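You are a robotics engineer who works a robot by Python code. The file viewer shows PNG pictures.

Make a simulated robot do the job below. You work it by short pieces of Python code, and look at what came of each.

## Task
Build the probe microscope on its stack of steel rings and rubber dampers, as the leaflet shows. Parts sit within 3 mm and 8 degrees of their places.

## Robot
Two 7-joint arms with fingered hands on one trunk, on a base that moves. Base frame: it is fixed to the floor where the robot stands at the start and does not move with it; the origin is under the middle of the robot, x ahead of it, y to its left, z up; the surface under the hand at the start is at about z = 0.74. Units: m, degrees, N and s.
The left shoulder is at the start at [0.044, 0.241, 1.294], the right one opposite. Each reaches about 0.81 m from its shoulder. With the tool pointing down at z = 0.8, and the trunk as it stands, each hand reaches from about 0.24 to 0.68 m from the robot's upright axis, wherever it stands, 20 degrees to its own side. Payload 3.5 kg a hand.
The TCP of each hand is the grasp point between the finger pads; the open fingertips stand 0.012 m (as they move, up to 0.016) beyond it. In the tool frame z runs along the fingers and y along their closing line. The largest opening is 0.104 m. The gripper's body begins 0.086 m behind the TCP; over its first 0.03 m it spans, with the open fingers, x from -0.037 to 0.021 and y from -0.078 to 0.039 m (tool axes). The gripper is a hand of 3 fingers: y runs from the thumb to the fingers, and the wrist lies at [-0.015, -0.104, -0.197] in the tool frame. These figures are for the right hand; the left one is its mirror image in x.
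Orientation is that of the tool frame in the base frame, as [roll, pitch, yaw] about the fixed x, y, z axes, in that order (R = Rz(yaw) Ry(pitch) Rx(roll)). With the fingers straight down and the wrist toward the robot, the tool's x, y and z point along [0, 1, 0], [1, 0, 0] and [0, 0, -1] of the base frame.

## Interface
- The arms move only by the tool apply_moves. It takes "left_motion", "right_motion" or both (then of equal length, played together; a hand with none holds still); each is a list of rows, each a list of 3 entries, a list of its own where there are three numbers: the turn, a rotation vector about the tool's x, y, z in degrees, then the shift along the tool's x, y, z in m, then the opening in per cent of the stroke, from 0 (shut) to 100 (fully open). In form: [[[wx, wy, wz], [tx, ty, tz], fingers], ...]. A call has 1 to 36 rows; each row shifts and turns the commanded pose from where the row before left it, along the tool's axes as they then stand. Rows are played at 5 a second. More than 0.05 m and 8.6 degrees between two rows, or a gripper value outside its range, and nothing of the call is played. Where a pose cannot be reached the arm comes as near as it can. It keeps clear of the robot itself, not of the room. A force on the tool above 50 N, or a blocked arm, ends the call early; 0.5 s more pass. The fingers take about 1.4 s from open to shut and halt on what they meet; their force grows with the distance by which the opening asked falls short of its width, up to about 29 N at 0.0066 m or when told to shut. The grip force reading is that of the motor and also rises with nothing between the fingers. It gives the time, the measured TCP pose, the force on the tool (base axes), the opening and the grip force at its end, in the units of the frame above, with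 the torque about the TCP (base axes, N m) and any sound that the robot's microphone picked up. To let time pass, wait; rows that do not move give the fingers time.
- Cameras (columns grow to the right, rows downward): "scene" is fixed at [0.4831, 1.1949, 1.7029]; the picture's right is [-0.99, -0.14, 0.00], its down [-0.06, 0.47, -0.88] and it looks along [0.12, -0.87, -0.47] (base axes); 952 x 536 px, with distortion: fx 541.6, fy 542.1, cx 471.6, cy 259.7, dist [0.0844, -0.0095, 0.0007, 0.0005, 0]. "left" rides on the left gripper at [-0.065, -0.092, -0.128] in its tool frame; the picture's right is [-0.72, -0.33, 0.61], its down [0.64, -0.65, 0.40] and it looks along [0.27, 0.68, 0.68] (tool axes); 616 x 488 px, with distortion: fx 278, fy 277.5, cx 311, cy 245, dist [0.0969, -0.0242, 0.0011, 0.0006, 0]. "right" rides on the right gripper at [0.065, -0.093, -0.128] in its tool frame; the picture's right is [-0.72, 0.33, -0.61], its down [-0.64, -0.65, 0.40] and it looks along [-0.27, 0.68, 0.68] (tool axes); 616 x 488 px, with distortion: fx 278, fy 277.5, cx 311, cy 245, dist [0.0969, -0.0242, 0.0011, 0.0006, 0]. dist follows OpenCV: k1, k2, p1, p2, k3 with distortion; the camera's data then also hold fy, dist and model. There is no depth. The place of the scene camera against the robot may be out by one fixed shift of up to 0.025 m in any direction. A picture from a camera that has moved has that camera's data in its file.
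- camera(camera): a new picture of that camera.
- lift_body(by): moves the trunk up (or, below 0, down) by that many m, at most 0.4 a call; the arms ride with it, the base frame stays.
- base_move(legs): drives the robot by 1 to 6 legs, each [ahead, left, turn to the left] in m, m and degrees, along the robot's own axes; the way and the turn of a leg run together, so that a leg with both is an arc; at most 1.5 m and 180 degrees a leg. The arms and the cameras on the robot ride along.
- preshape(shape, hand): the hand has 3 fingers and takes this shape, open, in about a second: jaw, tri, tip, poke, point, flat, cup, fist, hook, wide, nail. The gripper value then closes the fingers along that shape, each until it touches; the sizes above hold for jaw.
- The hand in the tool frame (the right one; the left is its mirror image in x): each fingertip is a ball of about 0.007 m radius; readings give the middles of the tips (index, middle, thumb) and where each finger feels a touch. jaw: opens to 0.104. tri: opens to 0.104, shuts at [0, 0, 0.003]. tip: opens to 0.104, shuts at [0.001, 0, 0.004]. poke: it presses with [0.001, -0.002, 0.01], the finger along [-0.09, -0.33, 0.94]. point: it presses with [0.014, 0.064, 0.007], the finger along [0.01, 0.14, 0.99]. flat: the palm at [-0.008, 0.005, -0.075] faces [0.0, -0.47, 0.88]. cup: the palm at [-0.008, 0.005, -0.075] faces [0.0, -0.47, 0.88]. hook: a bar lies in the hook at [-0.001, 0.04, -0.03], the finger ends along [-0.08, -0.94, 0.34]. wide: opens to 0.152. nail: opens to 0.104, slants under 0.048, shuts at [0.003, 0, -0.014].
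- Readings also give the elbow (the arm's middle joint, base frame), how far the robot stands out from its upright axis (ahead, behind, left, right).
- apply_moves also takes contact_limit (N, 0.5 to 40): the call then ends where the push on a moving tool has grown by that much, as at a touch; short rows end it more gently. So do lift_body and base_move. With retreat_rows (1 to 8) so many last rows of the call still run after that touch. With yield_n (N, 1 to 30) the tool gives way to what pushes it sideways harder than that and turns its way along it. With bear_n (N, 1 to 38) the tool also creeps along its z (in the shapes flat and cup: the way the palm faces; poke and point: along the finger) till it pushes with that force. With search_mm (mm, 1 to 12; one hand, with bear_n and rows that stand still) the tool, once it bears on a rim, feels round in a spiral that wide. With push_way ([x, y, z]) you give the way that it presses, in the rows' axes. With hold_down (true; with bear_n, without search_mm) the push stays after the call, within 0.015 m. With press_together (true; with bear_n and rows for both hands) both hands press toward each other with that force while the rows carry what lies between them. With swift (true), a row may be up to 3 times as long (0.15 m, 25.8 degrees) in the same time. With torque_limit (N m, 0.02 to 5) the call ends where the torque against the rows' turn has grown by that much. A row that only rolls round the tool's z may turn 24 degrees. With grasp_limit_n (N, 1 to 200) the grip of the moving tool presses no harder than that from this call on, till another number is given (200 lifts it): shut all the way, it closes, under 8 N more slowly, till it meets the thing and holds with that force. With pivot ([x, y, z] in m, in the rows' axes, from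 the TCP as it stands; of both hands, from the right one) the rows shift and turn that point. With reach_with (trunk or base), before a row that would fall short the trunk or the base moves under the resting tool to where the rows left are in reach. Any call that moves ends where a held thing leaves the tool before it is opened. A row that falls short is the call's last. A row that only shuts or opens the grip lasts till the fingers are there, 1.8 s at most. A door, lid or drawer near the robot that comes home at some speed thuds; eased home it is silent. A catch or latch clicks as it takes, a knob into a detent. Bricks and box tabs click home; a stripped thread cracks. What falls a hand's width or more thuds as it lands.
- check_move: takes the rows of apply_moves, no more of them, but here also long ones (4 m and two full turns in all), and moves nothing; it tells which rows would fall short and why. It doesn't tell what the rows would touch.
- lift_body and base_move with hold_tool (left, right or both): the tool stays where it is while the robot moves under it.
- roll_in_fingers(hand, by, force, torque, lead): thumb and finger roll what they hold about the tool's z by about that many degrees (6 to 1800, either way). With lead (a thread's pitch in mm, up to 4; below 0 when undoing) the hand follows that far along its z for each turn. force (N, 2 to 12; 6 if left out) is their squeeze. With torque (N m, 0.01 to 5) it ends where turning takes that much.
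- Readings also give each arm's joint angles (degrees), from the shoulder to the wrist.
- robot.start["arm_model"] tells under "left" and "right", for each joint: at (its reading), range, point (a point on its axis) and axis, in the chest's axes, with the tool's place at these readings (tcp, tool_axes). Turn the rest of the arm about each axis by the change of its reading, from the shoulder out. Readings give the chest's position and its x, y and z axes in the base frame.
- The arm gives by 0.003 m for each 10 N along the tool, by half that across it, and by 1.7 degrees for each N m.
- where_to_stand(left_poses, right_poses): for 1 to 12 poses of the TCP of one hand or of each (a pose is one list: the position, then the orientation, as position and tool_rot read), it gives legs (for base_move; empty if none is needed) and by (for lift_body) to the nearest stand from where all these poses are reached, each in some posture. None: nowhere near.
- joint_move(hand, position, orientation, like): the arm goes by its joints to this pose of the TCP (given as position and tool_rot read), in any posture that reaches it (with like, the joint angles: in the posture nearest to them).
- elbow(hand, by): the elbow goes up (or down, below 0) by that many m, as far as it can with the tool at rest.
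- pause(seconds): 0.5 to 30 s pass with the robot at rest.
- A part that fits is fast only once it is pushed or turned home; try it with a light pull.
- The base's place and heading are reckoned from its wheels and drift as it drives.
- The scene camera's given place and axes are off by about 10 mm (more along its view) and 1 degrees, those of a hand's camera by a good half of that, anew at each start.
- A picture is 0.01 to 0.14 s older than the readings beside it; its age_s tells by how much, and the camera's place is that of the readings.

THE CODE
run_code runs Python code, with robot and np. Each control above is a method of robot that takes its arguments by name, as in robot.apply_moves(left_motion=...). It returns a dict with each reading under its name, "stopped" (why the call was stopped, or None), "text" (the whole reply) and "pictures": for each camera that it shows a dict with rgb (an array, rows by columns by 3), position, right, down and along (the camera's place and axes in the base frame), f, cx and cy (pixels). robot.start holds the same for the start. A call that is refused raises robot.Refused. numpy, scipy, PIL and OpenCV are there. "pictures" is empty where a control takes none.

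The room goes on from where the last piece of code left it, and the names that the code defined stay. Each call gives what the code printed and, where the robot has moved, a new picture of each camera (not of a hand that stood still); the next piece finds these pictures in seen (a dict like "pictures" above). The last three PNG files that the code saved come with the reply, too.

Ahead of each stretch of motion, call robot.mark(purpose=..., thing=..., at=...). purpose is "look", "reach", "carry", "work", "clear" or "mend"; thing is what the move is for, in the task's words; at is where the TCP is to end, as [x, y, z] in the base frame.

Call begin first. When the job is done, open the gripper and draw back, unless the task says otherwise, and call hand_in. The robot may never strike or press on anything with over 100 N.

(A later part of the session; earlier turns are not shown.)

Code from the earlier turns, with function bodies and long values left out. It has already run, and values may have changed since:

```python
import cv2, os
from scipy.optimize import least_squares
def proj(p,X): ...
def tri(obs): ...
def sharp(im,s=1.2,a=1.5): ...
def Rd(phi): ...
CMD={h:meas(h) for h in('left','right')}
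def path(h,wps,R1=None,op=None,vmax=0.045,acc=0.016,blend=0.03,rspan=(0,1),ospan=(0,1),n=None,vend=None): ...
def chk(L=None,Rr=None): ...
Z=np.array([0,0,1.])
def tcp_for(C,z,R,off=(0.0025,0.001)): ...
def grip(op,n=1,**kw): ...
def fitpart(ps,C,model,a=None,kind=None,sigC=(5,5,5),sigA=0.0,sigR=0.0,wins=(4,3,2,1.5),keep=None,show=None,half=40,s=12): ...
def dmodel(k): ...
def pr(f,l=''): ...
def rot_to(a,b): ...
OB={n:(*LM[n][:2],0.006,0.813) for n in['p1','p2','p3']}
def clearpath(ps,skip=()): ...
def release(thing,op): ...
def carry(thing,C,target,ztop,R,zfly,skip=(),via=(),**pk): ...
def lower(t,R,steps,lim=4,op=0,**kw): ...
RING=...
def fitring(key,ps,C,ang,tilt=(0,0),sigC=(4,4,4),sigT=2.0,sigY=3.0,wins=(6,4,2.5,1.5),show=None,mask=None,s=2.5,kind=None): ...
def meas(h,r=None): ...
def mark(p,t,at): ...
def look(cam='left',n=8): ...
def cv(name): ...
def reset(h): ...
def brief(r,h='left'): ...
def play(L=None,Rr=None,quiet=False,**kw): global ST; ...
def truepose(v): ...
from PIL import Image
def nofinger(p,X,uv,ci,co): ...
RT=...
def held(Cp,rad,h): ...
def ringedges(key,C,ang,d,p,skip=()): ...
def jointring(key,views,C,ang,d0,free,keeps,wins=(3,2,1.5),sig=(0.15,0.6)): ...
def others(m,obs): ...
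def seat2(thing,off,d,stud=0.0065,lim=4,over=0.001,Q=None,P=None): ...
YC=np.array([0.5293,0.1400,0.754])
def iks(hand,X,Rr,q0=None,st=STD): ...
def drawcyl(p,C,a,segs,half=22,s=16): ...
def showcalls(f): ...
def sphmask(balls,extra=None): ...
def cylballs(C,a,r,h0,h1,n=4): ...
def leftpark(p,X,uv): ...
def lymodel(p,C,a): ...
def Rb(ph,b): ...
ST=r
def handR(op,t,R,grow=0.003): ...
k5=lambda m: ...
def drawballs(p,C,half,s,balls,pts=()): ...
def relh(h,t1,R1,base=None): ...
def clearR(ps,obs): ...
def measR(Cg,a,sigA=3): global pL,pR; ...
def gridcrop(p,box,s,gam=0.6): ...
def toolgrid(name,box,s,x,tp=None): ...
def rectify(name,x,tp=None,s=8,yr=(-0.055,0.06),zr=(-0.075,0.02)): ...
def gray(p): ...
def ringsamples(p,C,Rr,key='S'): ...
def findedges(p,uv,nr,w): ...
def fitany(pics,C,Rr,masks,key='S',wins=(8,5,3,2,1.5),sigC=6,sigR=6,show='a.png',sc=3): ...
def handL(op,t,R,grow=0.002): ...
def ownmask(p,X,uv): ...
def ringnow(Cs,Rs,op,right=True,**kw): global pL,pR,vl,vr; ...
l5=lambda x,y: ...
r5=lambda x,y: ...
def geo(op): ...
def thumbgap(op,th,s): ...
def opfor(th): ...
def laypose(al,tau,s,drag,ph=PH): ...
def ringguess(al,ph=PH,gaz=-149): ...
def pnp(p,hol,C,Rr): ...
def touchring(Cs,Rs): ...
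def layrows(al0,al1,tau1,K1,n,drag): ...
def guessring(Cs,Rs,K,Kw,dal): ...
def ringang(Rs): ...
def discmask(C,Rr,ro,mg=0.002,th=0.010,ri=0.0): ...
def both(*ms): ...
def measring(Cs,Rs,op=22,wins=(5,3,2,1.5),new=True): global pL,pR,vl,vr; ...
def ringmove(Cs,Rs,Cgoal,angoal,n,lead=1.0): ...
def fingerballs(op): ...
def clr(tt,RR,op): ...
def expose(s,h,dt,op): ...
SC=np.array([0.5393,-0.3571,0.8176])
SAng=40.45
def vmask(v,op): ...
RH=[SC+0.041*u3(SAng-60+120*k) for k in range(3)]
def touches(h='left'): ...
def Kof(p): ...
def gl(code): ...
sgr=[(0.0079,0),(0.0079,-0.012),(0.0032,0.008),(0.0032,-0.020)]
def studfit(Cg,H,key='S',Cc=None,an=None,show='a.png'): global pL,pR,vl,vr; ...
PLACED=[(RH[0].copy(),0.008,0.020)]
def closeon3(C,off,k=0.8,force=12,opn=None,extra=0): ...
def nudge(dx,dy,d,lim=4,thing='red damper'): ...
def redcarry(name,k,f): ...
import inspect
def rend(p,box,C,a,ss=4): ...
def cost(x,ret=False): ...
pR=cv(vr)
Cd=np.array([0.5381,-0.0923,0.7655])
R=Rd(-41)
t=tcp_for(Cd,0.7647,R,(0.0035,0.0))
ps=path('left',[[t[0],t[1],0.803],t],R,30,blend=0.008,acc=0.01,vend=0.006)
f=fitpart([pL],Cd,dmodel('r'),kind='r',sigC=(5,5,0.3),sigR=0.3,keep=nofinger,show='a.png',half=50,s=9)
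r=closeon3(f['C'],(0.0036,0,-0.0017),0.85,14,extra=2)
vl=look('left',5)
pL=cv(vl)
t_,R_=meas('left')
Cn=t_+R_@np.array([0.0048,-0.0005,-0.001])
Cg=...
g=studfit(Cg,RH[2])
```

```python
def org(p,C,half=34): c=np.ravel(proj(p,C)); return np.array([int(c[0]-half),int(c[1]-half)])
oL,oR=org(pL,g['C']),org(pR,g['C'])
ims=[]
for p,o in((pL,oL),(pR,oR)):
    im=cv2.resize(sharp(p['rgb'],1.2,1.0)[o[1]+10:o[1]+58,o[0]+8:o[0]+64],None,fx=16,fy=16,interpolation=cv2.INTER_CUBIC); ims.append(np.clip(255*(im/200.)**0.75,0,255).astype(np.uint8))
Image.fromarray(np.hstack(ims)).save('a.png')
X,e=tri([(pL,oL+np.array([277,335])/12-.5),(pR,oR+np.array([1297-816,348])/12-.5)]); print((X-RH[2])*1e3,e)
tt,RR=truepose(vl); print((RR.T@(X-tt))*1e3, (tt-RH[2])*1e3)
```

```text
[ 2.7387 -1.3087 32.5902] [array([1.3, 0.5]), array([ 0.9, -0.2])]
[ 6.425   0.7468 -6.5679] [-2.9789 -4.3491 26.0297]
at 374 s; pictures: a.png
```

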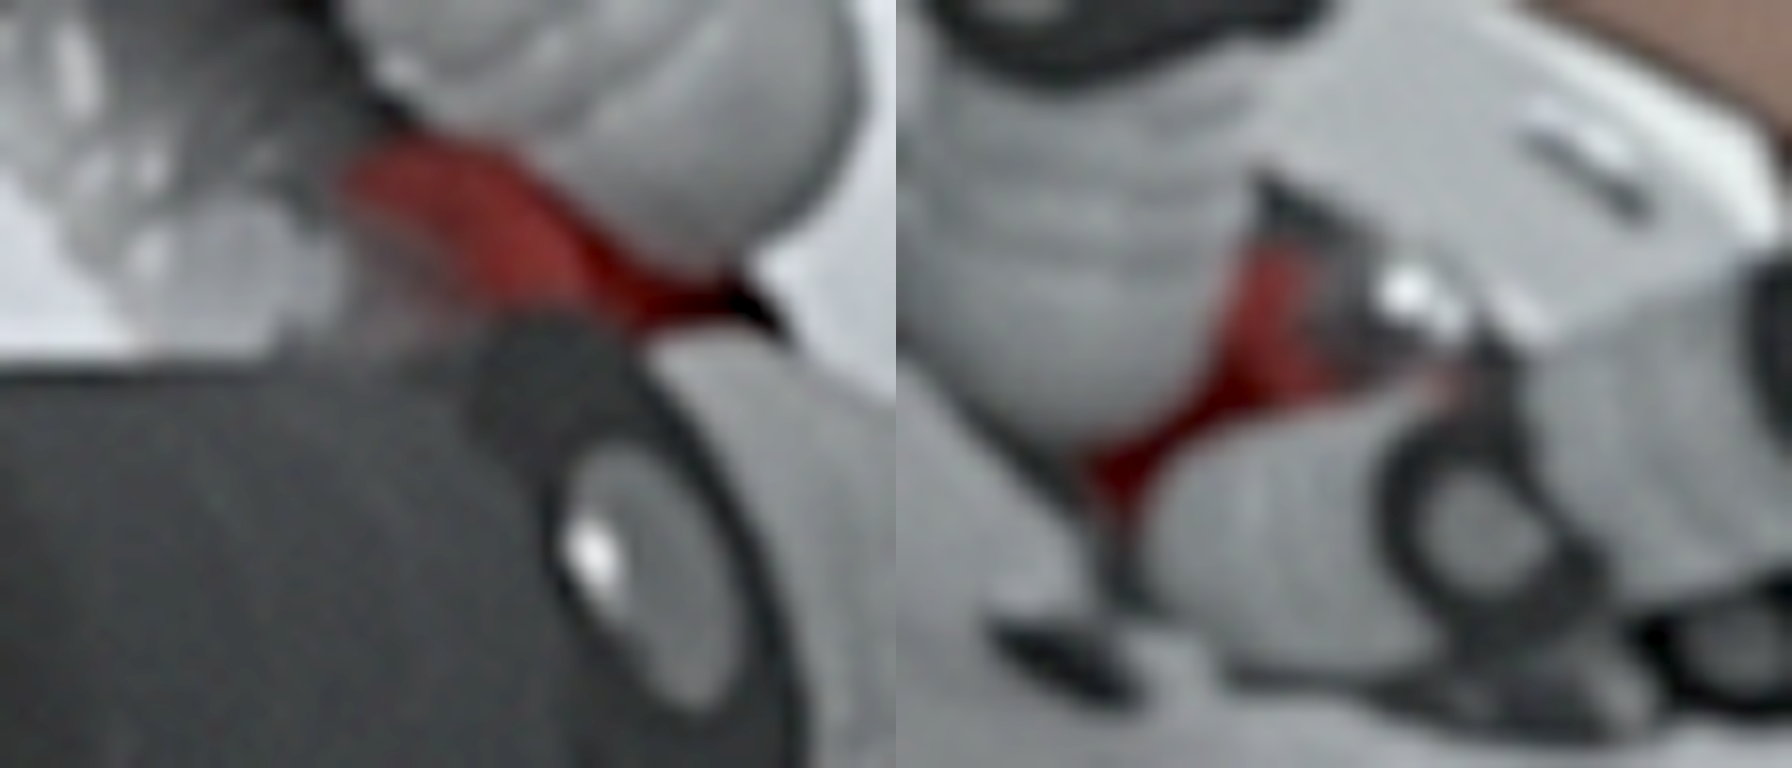

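```python
def px(o,x,y): return o+[8,10]+np.array([x,y])/16-.5
# (camera, pixel, circle radius, height from body top)
pts=[(pL,px(oL,245,197),0.0033,0.008),(pL,px(oL,338,275),0.0033,0.008),(pL,px(oL,170,255),0.0033,0.008),
     (pL,px(oL,345,175),0.0079,0),(pL,px(oL,400,138),0.0079,0),(pL,px(oL,590,275),0.0077,0),(pL,px(oL,555,200),0.0077,0),(pL,px(oL,775,320),0.0079,-0.012),(pL,px(oL,745,275),0.0079,-0.012),
     (pL,px(oL,465,285),0.0037,0),(pL,px(oL,410,215),0.0037,0),
     (pR,px(oR,1270-896,242),0.0079,0),(pR,px(oR,1262-896,365),0.0077,0),(pR,px(oR,1085-896,468),0.0079,-0.012),(pR,px(oR,1110-896,528),0.0079,-0.012),(pR,px(oR,1305-896,300),0.0037,0),(pR,px(oR,1335-896,362),0.0037,0),
     (pR,px(oR,1095-896,575),0.0035,-0.0195),(pR,px(oR,1135-896,615),0.0035,-0.0195)]
AA=np.linspace(0,2*np.pi,360)
def fr(x):
    a=np.array([x[3],x[4],1]); a/=np.linalg.norm(a); C=RH[2]+x[:3]; Q=rot_to(Z,a); e=[]
    for p,uv,rr,hh in pts:
        P=proj(p,C+np.c_[rr*np.cos(AA),rr*np.sin(AA),0*AA+hh]@Q.T); d=np.linalg.norm(P-uv,axis=1); i=d.argmin(); c=P.mean(0); e.append(d[i]*np.sign(np.linalg.norm(uv-c)-np.linalg.norm(P[i]-c)))
    e+=list(proj(pR,C+0.008*a)[0]-px(oR,1422-896,302))
    return np.r_[np.array(e)/0.6,x[3:]/0.15]
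o=least_squares(fr,[0.0027,-0.0013,0.0246,0,0],x_scale=[1e-3]*3+[.05]*2,diff_step=1e-2,jac=lambda x:np.stack([(fr(x+e)-fr(x-e))/(2*e.sum()) for e in np.diag([1e-4]*3+[.005]*2)],1),loss='soft_l1')
a=np.r_[o.x[3:],1]; a/=np.linalg.norm(a); C=RH[2]+o.x[:3]; print(o.x[:3]*1e3,np.degrees(o.x[3:]),(o.fun*0.6).round(1)); print('tip',(C-0.02*a-RH[2])*1e3)
Image.fromarray(np.hstack([drawcyl(p,C,a,sgr+[(0.0037,0)],28,15) for p in(pL,pR)])).save('a.png'); g=dict(C=C,a=a)
```

```text
[ 1.265  -0.7295 26.8321] [ 0.2959 -2.6438] [-0.3  1.   1.   0.   0.2  0.7 -0.2 -0.3 -0.3 -0.8  2.1  0.5 -0.7  0.9  1.7  0.4 -1.6  0.5  0.8  0.  -2.2  0.  -0.2]
tip [1.1618 0.1924 6.8536]
at 374 s; pictures: a.png
```

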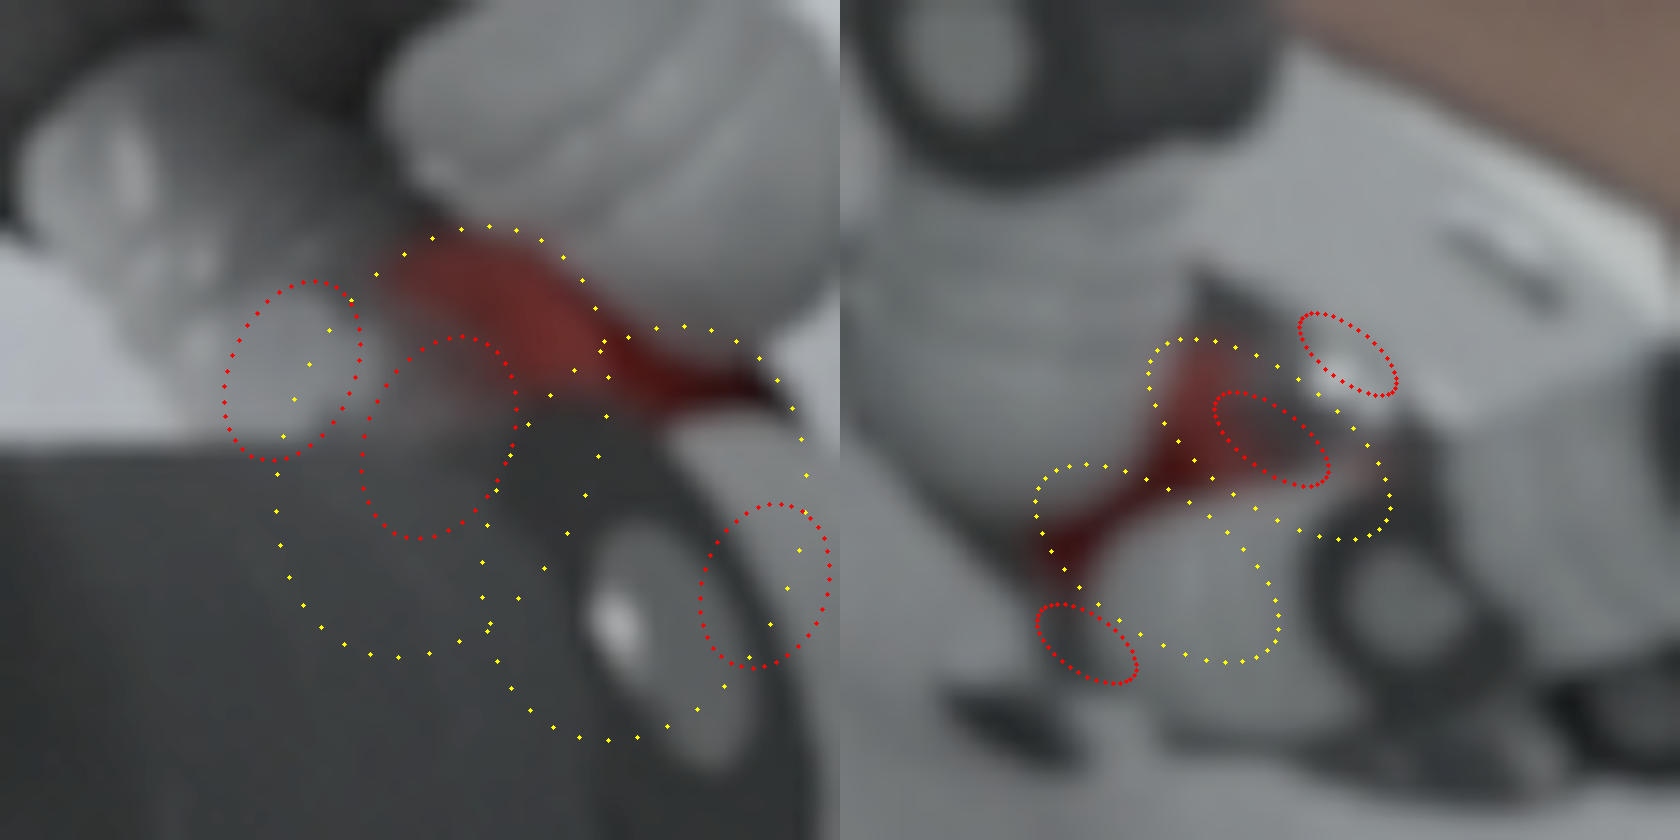

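```python
left_=seat2('red damper',np.array([0.0010,0.0]),0.0148,stud=0.008,over=0.0003)
print(ST.get('left_touch'))
vl=look('left',3); vr=look('right',3)
Cq=g['C']+[-0.001,0,-(0.0148-left_)]
km=others(held(Cq,0.0079,0.012),PLACED); jointring('S',[vl,vr],SC,SAng,RT['S'],{},[km,km]); pL,pR=cv(vl),cv(vr)
Image.fromarray(np.hstack([drawcyl(p,RH[2]+0.012*Z,Z,sgr+[(0.0037,0)],28,15) for p in(pL,pR)])).save('a.png')
```

```text
t=375.5 left stop=stopped in row 6 (left hand): the force on the tool changed by as much as was asked; the commanded pose now lies on the row's line, as far along as the tool got pos=[ 0.5023 -0.3883  0.8317] rot=[-179.8, 0.0, 35.6] err=[-0.7 -1.4  3.6] [ 0.2  0.1 -0. ] F=[0.3, 0.0, 1.4] M=[-0.02, -0.02, 0.01] open=0.0059 grip=12.6
   tips [[-0.0065, 0.0044, 0.0036], [0.0114, 0.0105, 0.0041], [-0.0007, -0.0118, 0.0014]] q [48.9, 20.0, -46.8, 94.8, 28.1, -74.3, 24.2] chest [0.0202, -0.1948, 1.1752]
   > left_touch: [[-0.0024, 0.0019, 0.0029], [0.0089, 0.0053, 0.005], [0.0022, -0.0075, 0.0033]]
expected 14.8 went down 12.4
[[-0.0024, 0.0019, 0.0029], [0.0089, 0.0053, 0.005], [0.0022, -0.0075, 0.0033]]
left209 [-0.12 -0.08 -0.03] [ 0.1 -0.9  1.2] mad 0.3 cf:0.7 cn:-0.0 o0f:-0.1 o0n:-0.1 o1f:0.4 o1n:0.0 of:-0.0 on:0.1
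right210 [0.09 0.02 0.01] [-0.4  0.6  0.3] mad 0.3 cf:-2.9 o0f:-1.3 o0n:0.0 o1f:-1.3 o1n:-0.4 o2f:-1.5 o2n:-0.1 of:-0.0 on:0.2
[ 0.5393 -0.3571  0.8176] 40.45 {'ro': np.float64(69.49), 'ri': np.float64(30.11), 'ho': np.float64(5.7), 'hi': np.float64(4.62), 'Ro': np.float64(57.0), 'Ri': np.float64(40.99), 'e_on': np.float64(-0.31), 'e_f': np.float64(0.1)}
at 375 s; pictures: scene, left, a.png
```

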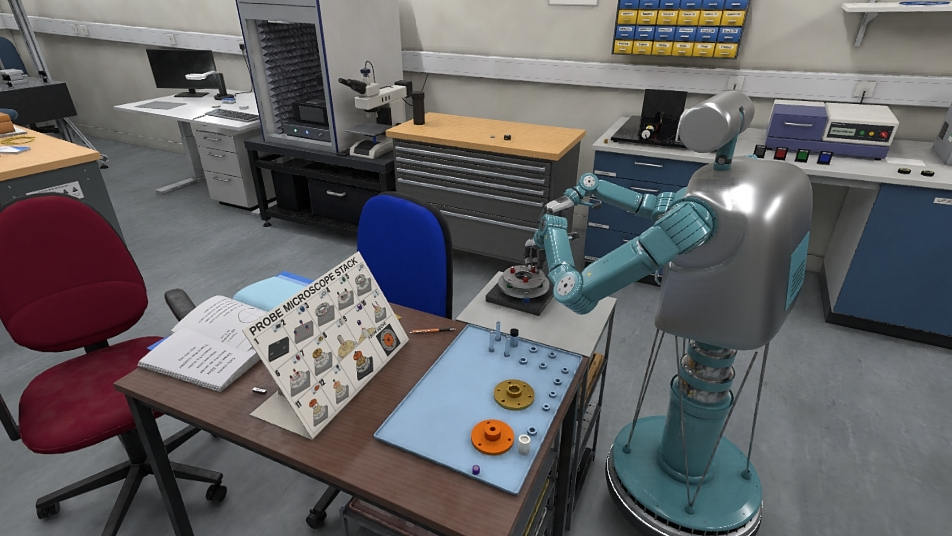

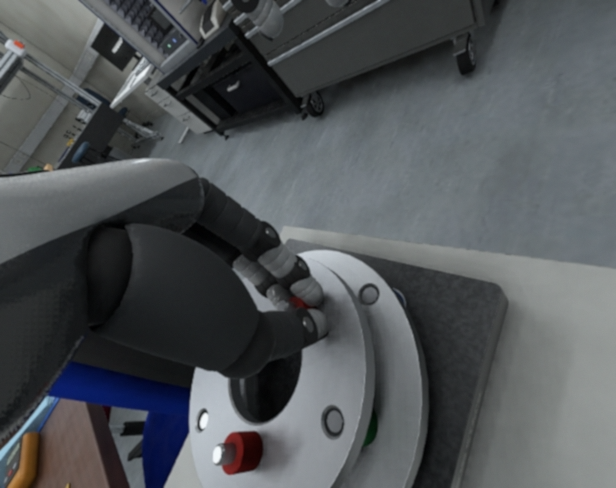

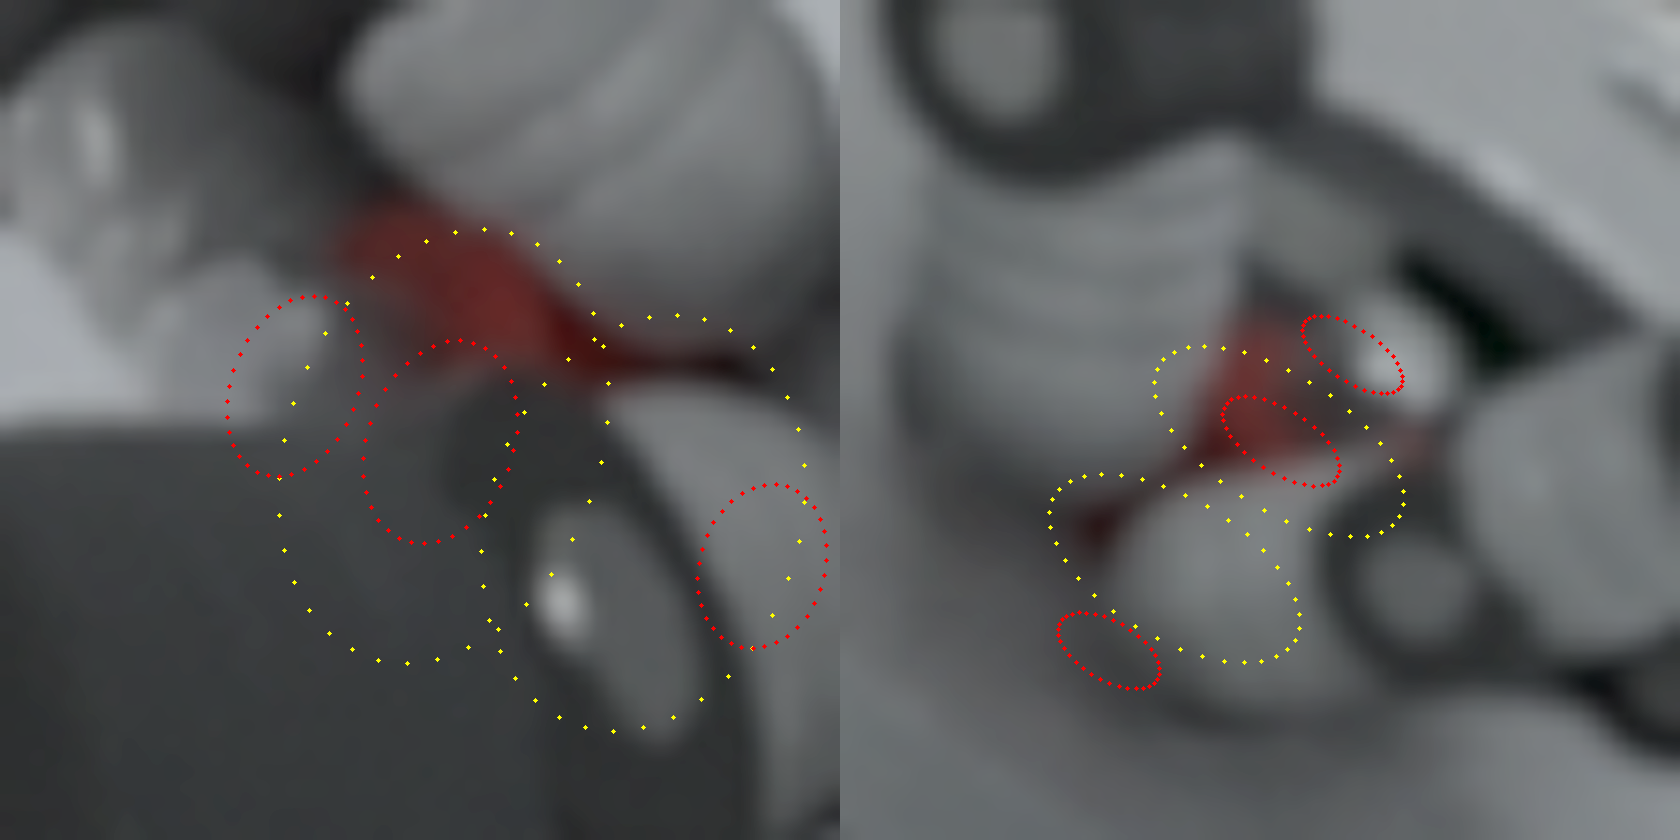

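```python
t_,R_=meas('left'); CMD['left']=(t_+[0,0,-0.0002],CMD['left'][1])
r=release('red damper',34); reset('left')
vl=look('left',4); vr=look('right',4)
km=others(held(RH[2]+0.012*Z,0.0079,0.012),PLACED); jointring('S',[vl,vr],SC,SAng,RT['S'],{},[km,km]); pL,pR=cv(vl),cv(vr)
g=fitpart([pL,pR],RH[2]+0.012*Z,dmodel('r'),kind='r',sigA=2,sigC=(3,3,1.5),keep=nofinger,sigR=0.15); pr(g); print((g['C']-RH[2])*1e3)
Image.fromarray(np.hstack([drawcyl(p,RH[2]+0.012*Z,Z,sgr+[(0.0037,0)],28,15) for p in(pL,pR)])).save('a.png')
print(PLACED)
```

```text
left211 [-0.15 -0.08 -0.06] [ 0.  -1.   1.1] mad 0.25 cf:0.5 cn:-0.0 o0f:-0.1 o0n:-0.1 o1f:0.4 o1n:0.0 of:0.0 on:0.1
right212 [ 0.09  0.02 -0.01] [-0.4  0.6  0.2] mad 0.34 cf:-2.4 cn:0.1 o0f:-1.6 o0n:-0.1 o1f:-0.8 o1n:-0.3 o2f:0.2 o2n:-0.5 of:-0.0 on:0.4
[ 0.5393 -0.3571  0.8176] 40.45 {'ro': np.float64(69.49), 'ri': np.float64(30.11), 'ho': np.float64(5.7), 'hi': np.float64(4.62), 'Ro': np.float64(57.0), 'Ri': np.float64(40.99), 'e_on': np.float64(-0.31), 'e_f': np.float64(0.1)}
 [ 0.5086 -0.3836  0.8309] tilt [ 0.3 -1.2] dr 0.07 n [37, 46] mad 0.15 sd [0.07 0.04 0.09] [0.5 0.4]
[ 0.4784  0.0888 13.3399]
[(array([ 0.5779, -0.3708,  0.8176]), 0.008, 0.02), (array([ 0.5319, -0.3168,  0.8176]), 0.008, 0.02)]
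at 377 s; pictures: scene, left, a.png
```

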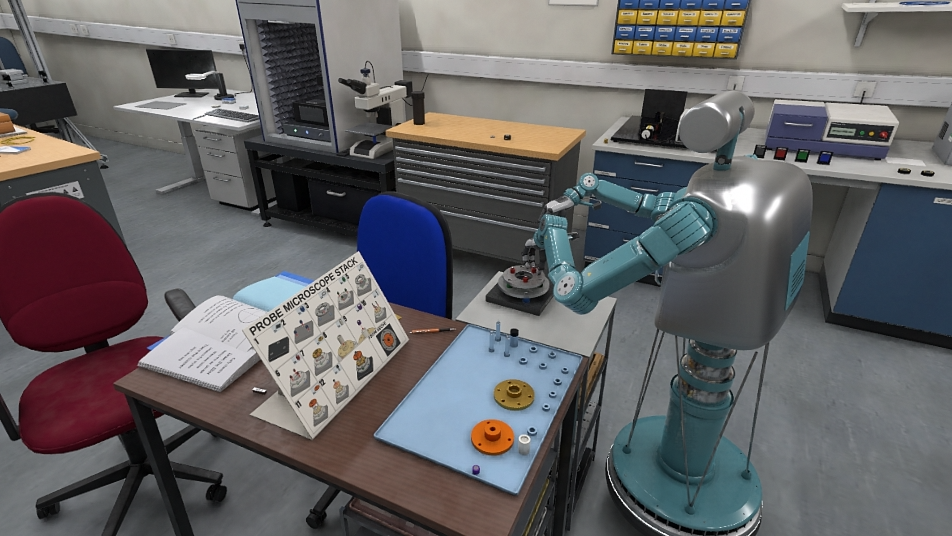

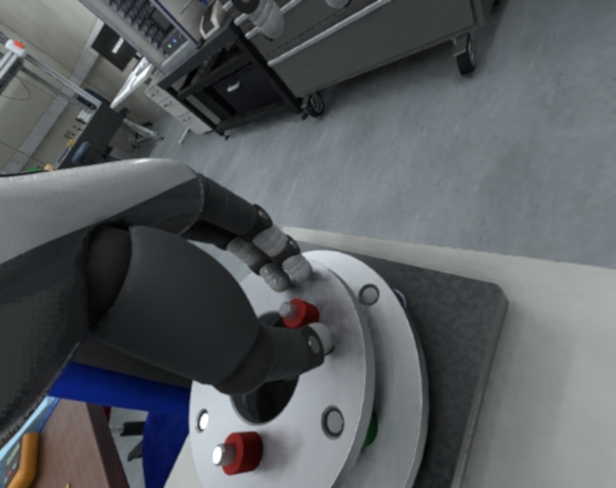

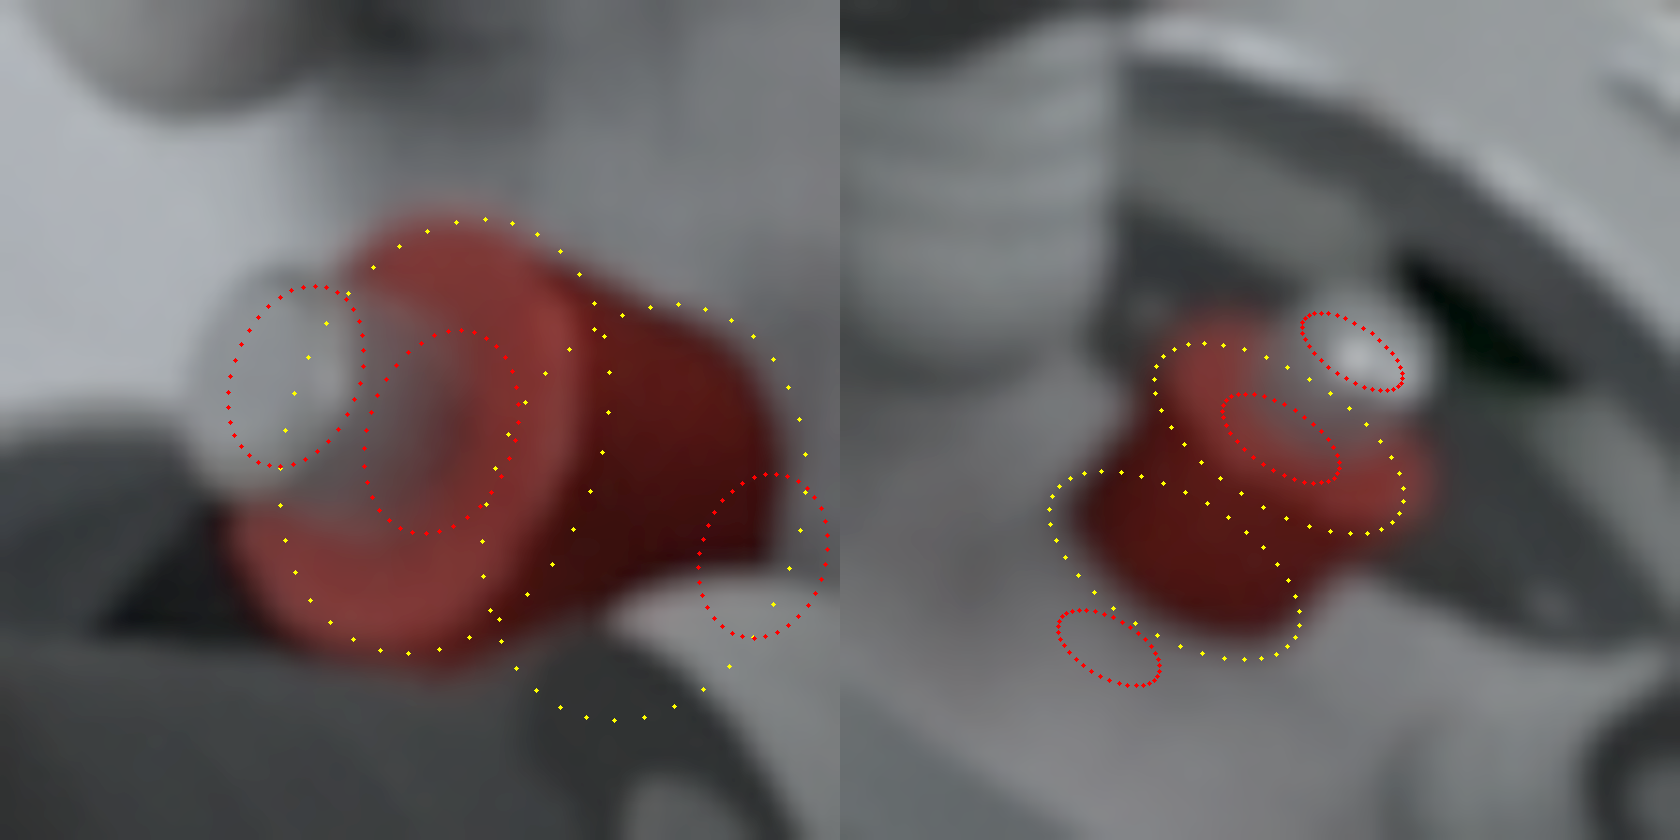

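```python
vl=look('left',10); vr=look('right',10)
jointring('S',[vl,vr],SC,SAng,RT['S'],{},[km,km]); pL,pR=cv(vl),cv(vr)
ims=[]
for k in range(3):
    for P in([pL,pR],[pR]):
        if k==0 and len(P)==2: continue
        g=fitpart(P,RH[k]+0.012*Z,dmodel('r'),kind='r',sigA=1.0,sigC=(3,3,2) if len(P)==2 else (0.2,0.2,2),keep=nofinger,sigR=0.15); print(k,len(P),((g['C']-RH[k])*1e3).round(2),g['tilt'],g['n'],g['sd'])
    ims.append(drawcyl(pR,RH[k]+0.012*Z,Z,sgr+[(0.0037,0)],20,15))
Image.fromarray(np.hstack(ims)).save('a.png')
Image.fromarray(np.hstack([drawcyl(pL,RH[k]+0.012*Z,Z,sgr+[(0.0037,0)],30,14) for k in(1,2)])).save('b.png')
```

```text
left213 [-0.14 -0.08 -0.06] [ 0.  -1.   1.1] mad 0.24 cf:0.5 cn:-0.0 o0f:-0.1 o0n:-0.1 o1f:0.4 o1n:0.0 of:0.0 on:0.1
right214 [ 0.09  0.02 -0.  ] [-0.4  0.6  0.2] mad 0.33 cf:-2.4 cn:0.0 o0f:-1.6 o0n:-0.1 o1f:-0.8 o1n:-0.3 o2f:0.3 o2n:-0.3 of:-0.0 on:0.3
[ 0.5393 -0.3571  0.8176] 40.45 {'ro': np.float64(69.49), 'ri': np.float64(30.11), 'ho': np.float64(5.7), 'hi': np.float64(4.62), 'Ro': np.float64(57.0), 'Ri': np.float64(40.99), 'e_on': np.float64(-0.31), 'e_f': np.float64(0.1)}
0 1 [ 0.01  0.   13.07] [-0.5 -0. ] [14] [0.18 0.17 0.19]
1 2 [ 0.27  0.09 13.49] [2.1 0.7] [44, 12] [0.19 0.07 0.18]
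1 1 [ 0.07 -0.05 12.91] [0.2 0.2] [10] [0.17 0.18 0.2 ]
2 2 [ 0.48  0.11 13.36] [ 0.3 -1. ] [36, 46] [0.07 0.04 0.08]
2 1 [ 0.15 -0.16 13.61] [ 0.3 -0.7] [46] [0.15 0.15 0.15]
at 377 s; pictures: a.png, b.png
```

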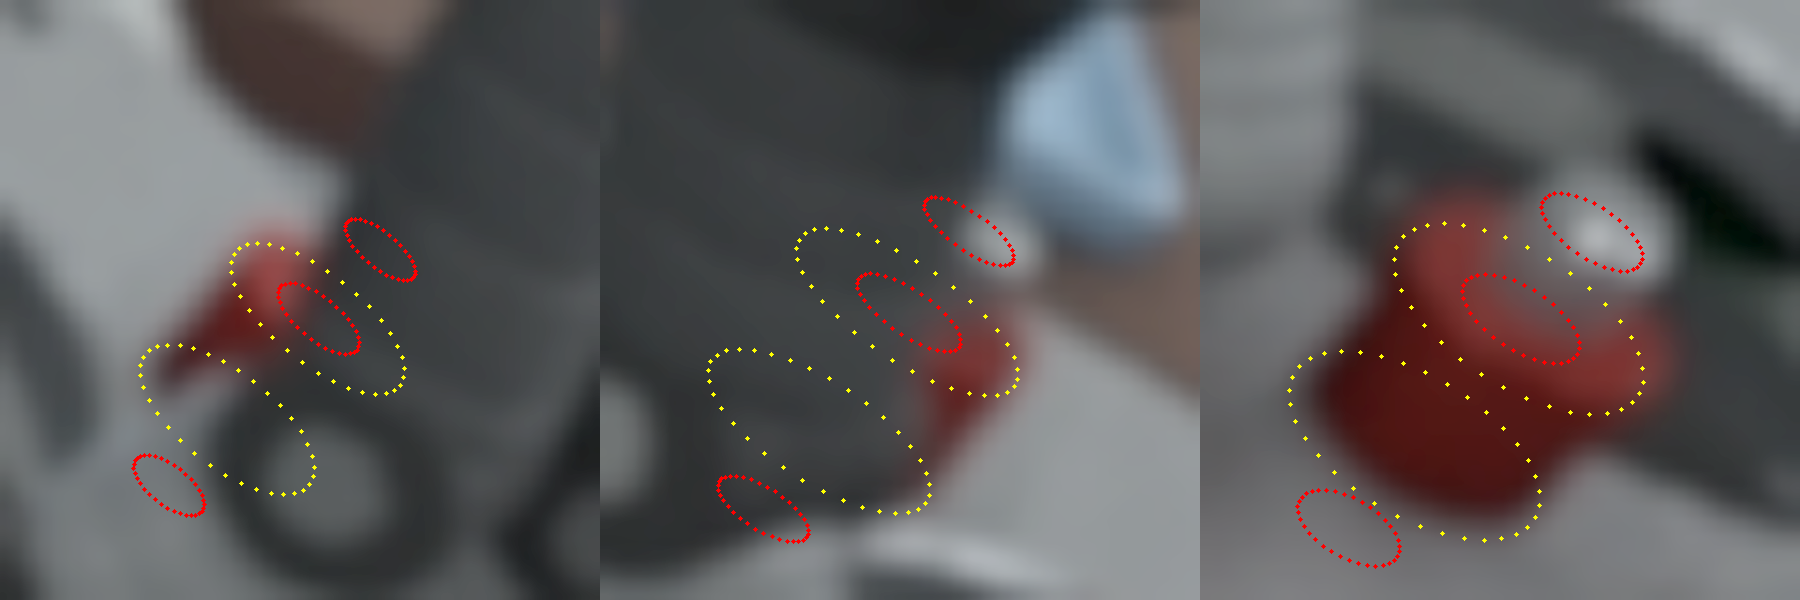

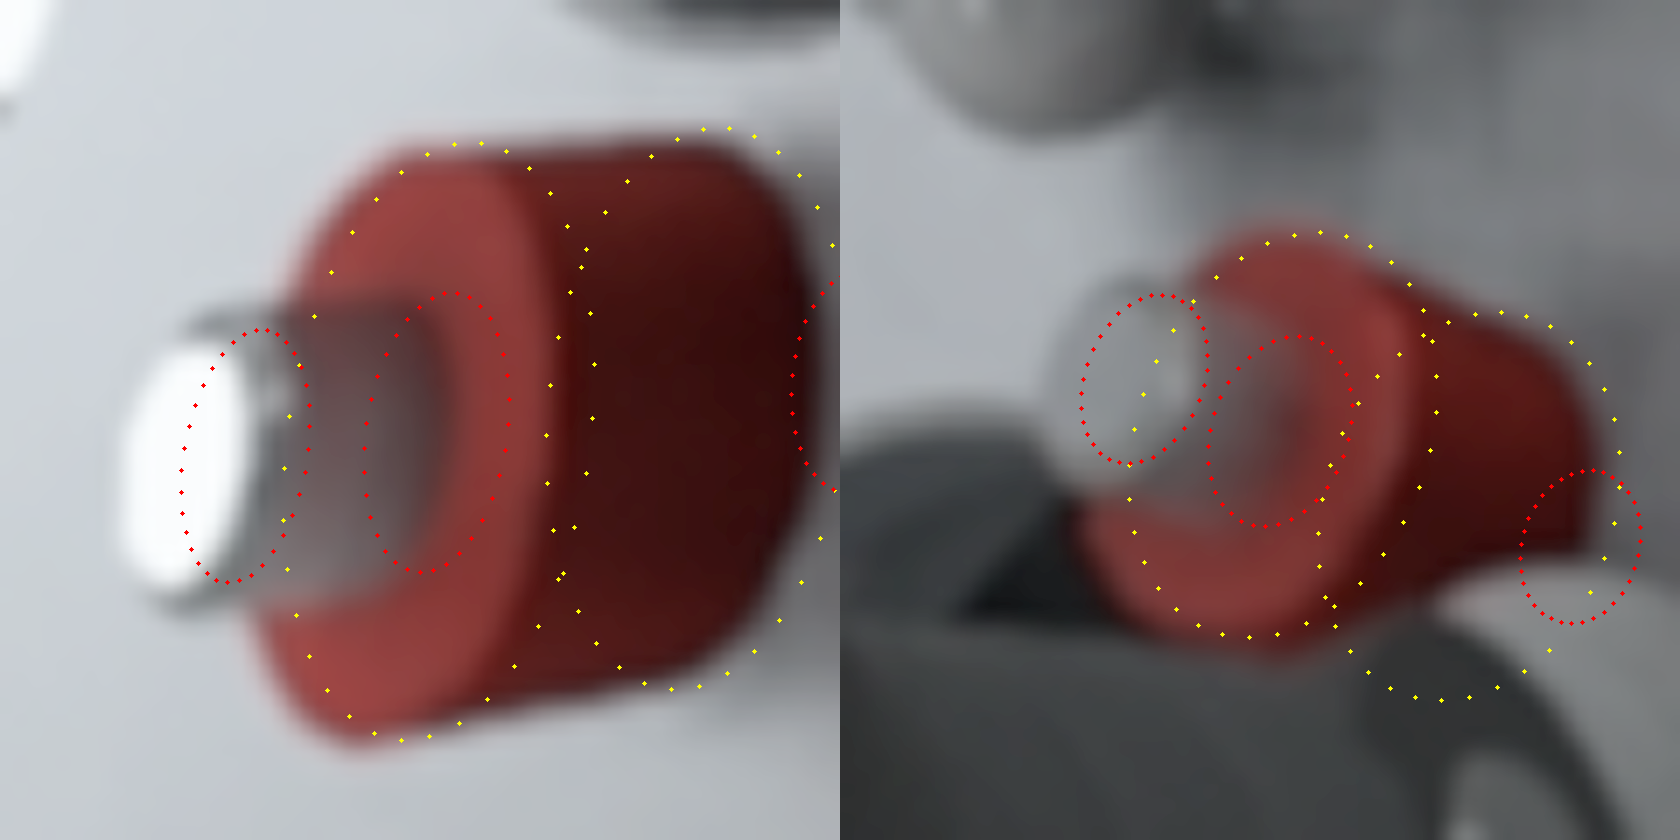

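```python
PLACED.append((RH[2].copy(),0.008,0.022)); OB['R2']=(RH[2][0],RH[2][1],0.0085,0.840)
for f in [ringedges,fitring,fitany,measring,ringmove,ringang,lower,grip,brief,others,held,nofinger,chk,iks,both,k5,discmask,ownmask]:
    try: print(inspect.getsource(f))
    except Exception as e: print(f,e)
print(RING); print(RT); print(YC)
```

```text
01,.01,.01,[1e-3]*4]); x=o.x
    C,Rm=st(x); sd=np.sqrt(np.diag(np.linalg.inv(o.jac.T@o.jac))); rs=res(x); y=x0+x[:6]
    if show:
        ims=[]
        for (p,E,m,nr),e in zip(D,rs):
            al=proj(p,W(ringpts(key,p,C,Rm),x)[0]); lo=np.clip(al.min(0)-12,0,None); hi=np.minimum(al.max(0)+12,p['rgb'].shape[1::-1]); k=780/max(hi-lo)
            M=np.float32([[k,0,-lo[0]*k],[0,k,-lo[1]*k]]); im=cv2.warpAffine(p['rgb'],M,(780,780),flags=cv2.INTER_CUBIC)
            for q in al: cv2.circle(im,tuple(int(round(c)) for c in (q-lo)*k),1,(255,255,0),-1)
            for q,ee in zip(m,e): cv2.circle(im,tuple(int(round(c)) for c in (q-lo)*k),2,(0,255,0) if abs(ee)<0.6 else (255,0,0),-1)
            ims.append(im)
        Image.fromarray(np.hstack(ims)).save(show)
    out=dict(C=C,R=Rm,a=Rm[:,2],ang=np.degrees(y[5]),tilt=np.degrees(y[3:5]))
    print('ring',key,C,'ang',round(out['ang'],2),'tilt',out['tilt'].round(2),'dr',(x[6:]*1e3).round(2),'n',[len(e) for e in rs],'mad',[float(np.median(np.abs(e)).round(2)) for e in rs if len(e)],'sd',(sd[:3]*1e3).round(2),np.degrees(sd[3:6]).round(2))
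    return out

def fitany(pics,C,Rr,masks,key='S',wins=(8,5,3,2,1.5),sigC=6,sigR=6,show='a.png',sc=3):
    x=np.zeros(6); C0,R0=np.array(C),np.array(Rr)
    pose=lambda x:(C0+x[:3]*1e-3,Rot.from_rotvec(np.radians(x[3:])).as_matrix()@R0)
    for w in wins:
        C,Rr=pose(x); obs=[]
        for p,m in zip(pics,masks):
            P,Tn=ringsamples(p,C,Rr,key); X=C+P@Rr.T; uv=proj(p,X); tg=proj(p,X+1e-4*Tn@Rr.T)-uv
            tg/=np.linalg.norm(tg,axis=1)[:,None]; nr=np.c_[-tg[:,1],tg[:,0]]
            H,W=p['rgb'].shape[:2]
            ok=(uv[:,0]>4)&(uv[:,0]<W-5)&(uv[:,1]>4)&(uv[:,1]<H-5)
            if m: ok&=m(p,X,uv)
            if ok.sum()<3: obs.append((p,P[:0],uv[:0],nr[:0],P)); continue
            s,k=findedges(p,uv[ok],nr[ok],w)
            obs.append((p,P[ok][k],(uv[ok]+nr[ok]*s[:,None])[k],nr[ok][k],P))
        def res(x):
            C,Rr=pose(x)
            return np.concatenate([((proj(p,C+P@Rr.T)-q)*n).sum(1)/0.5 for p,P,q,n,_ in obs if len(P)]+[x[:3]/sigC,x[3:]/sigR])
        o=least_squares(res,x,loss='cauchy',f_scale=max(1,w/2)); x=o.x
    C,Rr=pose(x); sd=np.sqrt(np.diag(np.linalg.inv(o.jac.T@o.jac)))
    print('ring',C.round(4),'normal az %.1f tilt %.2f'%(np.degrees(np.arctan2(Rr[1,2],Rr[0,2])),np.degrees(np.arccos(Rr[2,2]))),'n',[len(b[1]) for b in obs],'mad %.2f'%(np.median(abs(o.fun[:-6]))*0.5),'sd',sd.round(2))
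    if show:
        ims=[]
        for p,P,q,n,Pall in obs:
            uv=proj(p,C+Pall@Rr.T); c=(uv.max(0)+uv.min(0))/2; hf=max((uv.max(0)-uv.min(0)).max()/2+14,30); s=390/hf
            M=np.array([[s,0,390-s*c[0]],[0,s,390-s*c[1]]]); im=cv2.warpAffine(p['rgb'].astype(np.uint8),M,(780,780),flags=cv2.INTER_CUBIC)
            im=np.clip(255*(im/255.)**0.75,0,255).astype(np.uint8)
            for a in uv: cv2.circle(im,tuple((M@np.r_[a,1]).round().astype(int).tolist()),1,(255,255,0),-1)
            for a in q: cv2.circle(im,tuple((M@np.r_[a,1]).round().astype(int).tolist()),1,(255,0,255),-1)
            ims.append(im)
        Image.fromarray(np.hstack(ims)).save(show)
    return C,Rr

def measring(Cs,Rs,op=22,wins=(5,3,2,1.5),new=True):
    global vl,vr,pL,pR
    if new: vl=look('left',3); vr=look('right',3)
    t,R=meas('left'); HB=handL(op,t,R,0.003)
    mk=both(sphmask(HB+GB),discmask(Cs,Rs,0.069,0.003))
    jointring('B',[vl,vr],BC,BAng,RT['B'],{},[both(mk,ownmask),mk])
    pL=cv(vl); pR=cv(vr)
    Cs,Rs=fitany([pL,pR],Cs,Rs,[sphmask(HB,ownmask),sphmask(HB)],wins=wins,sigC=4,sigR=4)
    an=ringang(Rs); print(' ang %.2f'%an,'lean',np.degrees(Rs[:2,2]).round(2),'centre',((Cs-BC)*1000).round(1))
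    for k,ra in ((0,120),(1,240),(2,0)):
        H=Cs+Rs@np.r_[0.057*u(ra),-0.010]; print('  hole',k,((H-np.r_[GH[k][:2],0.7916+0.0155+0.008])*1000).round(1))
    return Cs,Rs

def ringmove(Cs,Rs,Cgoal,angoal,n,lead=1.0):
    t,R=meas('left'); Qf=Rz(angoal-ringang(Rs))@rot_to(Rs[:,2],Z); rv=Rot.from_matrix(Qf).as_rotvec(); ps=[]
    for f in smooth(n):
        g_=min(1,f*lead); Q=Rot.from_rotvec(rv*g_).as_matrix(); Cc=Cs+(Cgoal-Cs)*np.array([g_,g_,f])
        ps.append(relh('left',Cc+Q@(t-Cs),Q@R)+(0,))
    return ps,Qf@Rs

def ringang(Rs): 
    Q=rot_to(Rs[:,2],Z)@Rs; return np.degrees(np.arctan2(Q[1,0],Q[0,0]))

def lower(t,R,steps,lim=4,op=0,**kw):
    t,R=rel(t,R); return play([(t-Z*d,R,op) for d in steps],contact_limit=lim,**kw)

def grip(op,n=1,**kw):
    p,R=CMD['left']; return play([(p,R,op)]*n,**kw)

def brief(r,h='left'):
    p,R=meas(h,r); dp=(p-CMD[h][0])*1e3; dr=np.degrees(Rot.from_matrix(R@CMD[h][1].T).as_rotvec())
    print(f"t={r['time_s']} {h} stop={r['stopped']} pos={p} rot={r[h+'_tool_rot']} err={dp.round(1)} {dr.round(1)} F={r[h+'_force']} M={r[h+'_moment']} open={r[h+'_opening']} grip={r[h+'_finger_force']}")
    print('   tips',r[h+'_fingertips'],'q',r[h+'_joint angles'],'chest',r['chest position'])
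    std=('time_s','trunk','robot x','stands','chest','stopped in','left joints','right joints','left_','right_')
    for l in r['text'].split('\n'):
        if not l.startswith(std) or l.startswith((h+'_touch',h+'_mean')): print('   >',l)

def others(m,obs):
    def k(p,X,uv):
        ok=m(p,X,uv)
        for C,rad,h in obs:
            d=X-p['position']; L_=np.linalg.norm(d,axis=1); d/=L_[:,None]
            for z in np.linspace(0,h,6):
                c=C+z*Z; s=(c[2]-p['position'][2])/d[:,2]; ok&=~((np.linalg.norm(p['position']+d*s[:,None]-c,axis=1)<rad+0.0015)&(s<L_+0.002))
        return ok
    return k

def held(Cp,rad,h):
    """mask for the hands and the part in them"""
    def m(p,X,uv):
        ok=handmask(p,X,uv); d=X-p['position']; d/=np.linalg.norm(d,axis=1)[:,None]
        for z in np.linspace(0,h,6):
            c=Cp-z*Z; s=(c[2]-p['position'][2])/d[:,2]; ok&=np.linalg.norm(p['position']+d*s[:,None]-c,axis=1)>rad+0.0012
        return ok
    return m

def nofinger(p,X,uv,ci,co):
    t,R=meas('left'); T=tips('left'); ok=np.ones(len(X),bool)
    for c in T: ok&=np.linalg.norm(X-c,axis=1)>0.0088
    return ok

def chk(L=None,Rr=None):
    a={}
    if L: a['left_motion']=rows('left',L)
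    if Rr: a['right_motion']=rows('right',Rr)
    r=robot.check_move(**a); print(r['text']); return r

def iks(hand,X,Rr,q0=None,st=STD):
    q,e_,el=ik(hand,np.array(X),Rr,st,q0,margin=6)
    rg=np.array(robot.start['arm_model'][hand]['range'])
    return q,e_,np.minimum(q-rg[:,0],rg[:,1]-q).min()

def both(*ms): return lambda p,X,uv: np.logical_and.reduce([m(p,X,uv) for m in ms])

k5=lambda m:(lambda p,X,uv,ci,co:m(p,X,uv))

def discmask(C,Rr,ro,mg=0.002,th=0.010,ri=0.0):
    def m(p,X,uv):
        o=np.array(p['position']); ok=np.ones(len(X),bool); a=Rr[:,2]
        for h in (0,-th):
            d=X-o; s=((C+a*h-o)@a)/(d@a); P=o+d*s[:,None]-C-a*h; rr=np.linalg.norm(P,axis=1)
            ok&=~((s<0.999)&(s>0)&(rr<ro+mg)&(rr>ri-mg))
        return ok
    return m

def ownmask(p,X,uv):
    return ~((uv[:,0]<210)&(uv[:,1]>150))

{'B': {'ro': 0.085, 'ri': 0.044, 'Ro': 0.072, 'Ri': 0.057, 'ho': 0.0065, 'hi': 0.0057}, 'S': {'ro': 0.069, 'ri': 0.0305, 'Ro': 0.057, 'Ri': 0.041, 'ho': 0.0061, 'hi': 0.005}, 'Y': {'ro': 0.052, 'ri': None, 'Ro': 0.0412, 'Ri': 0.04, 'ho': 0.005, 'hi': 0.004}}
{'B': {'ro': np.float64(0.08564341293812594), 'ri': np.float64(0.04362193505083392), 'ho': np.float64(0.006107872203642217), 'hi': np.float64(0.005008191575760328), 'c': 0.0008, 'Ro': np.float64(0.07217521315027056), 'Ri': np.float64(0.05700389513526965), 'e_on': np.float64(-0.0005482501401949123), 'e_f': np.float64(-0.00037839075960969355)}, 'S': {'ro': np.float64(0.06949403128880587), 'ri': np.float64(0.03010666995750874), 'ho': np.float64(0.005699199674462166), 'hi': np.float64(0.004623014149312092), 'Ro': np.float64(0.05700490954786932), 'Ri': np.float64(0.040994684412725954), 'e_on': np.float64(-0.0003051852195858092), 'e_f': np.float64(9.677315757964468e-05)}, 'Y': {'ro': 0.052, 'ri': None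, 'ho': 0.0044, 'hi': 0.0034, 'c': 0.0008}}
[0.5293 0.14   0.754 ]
at 377 s; pictures: none, as the robot has not moved
```

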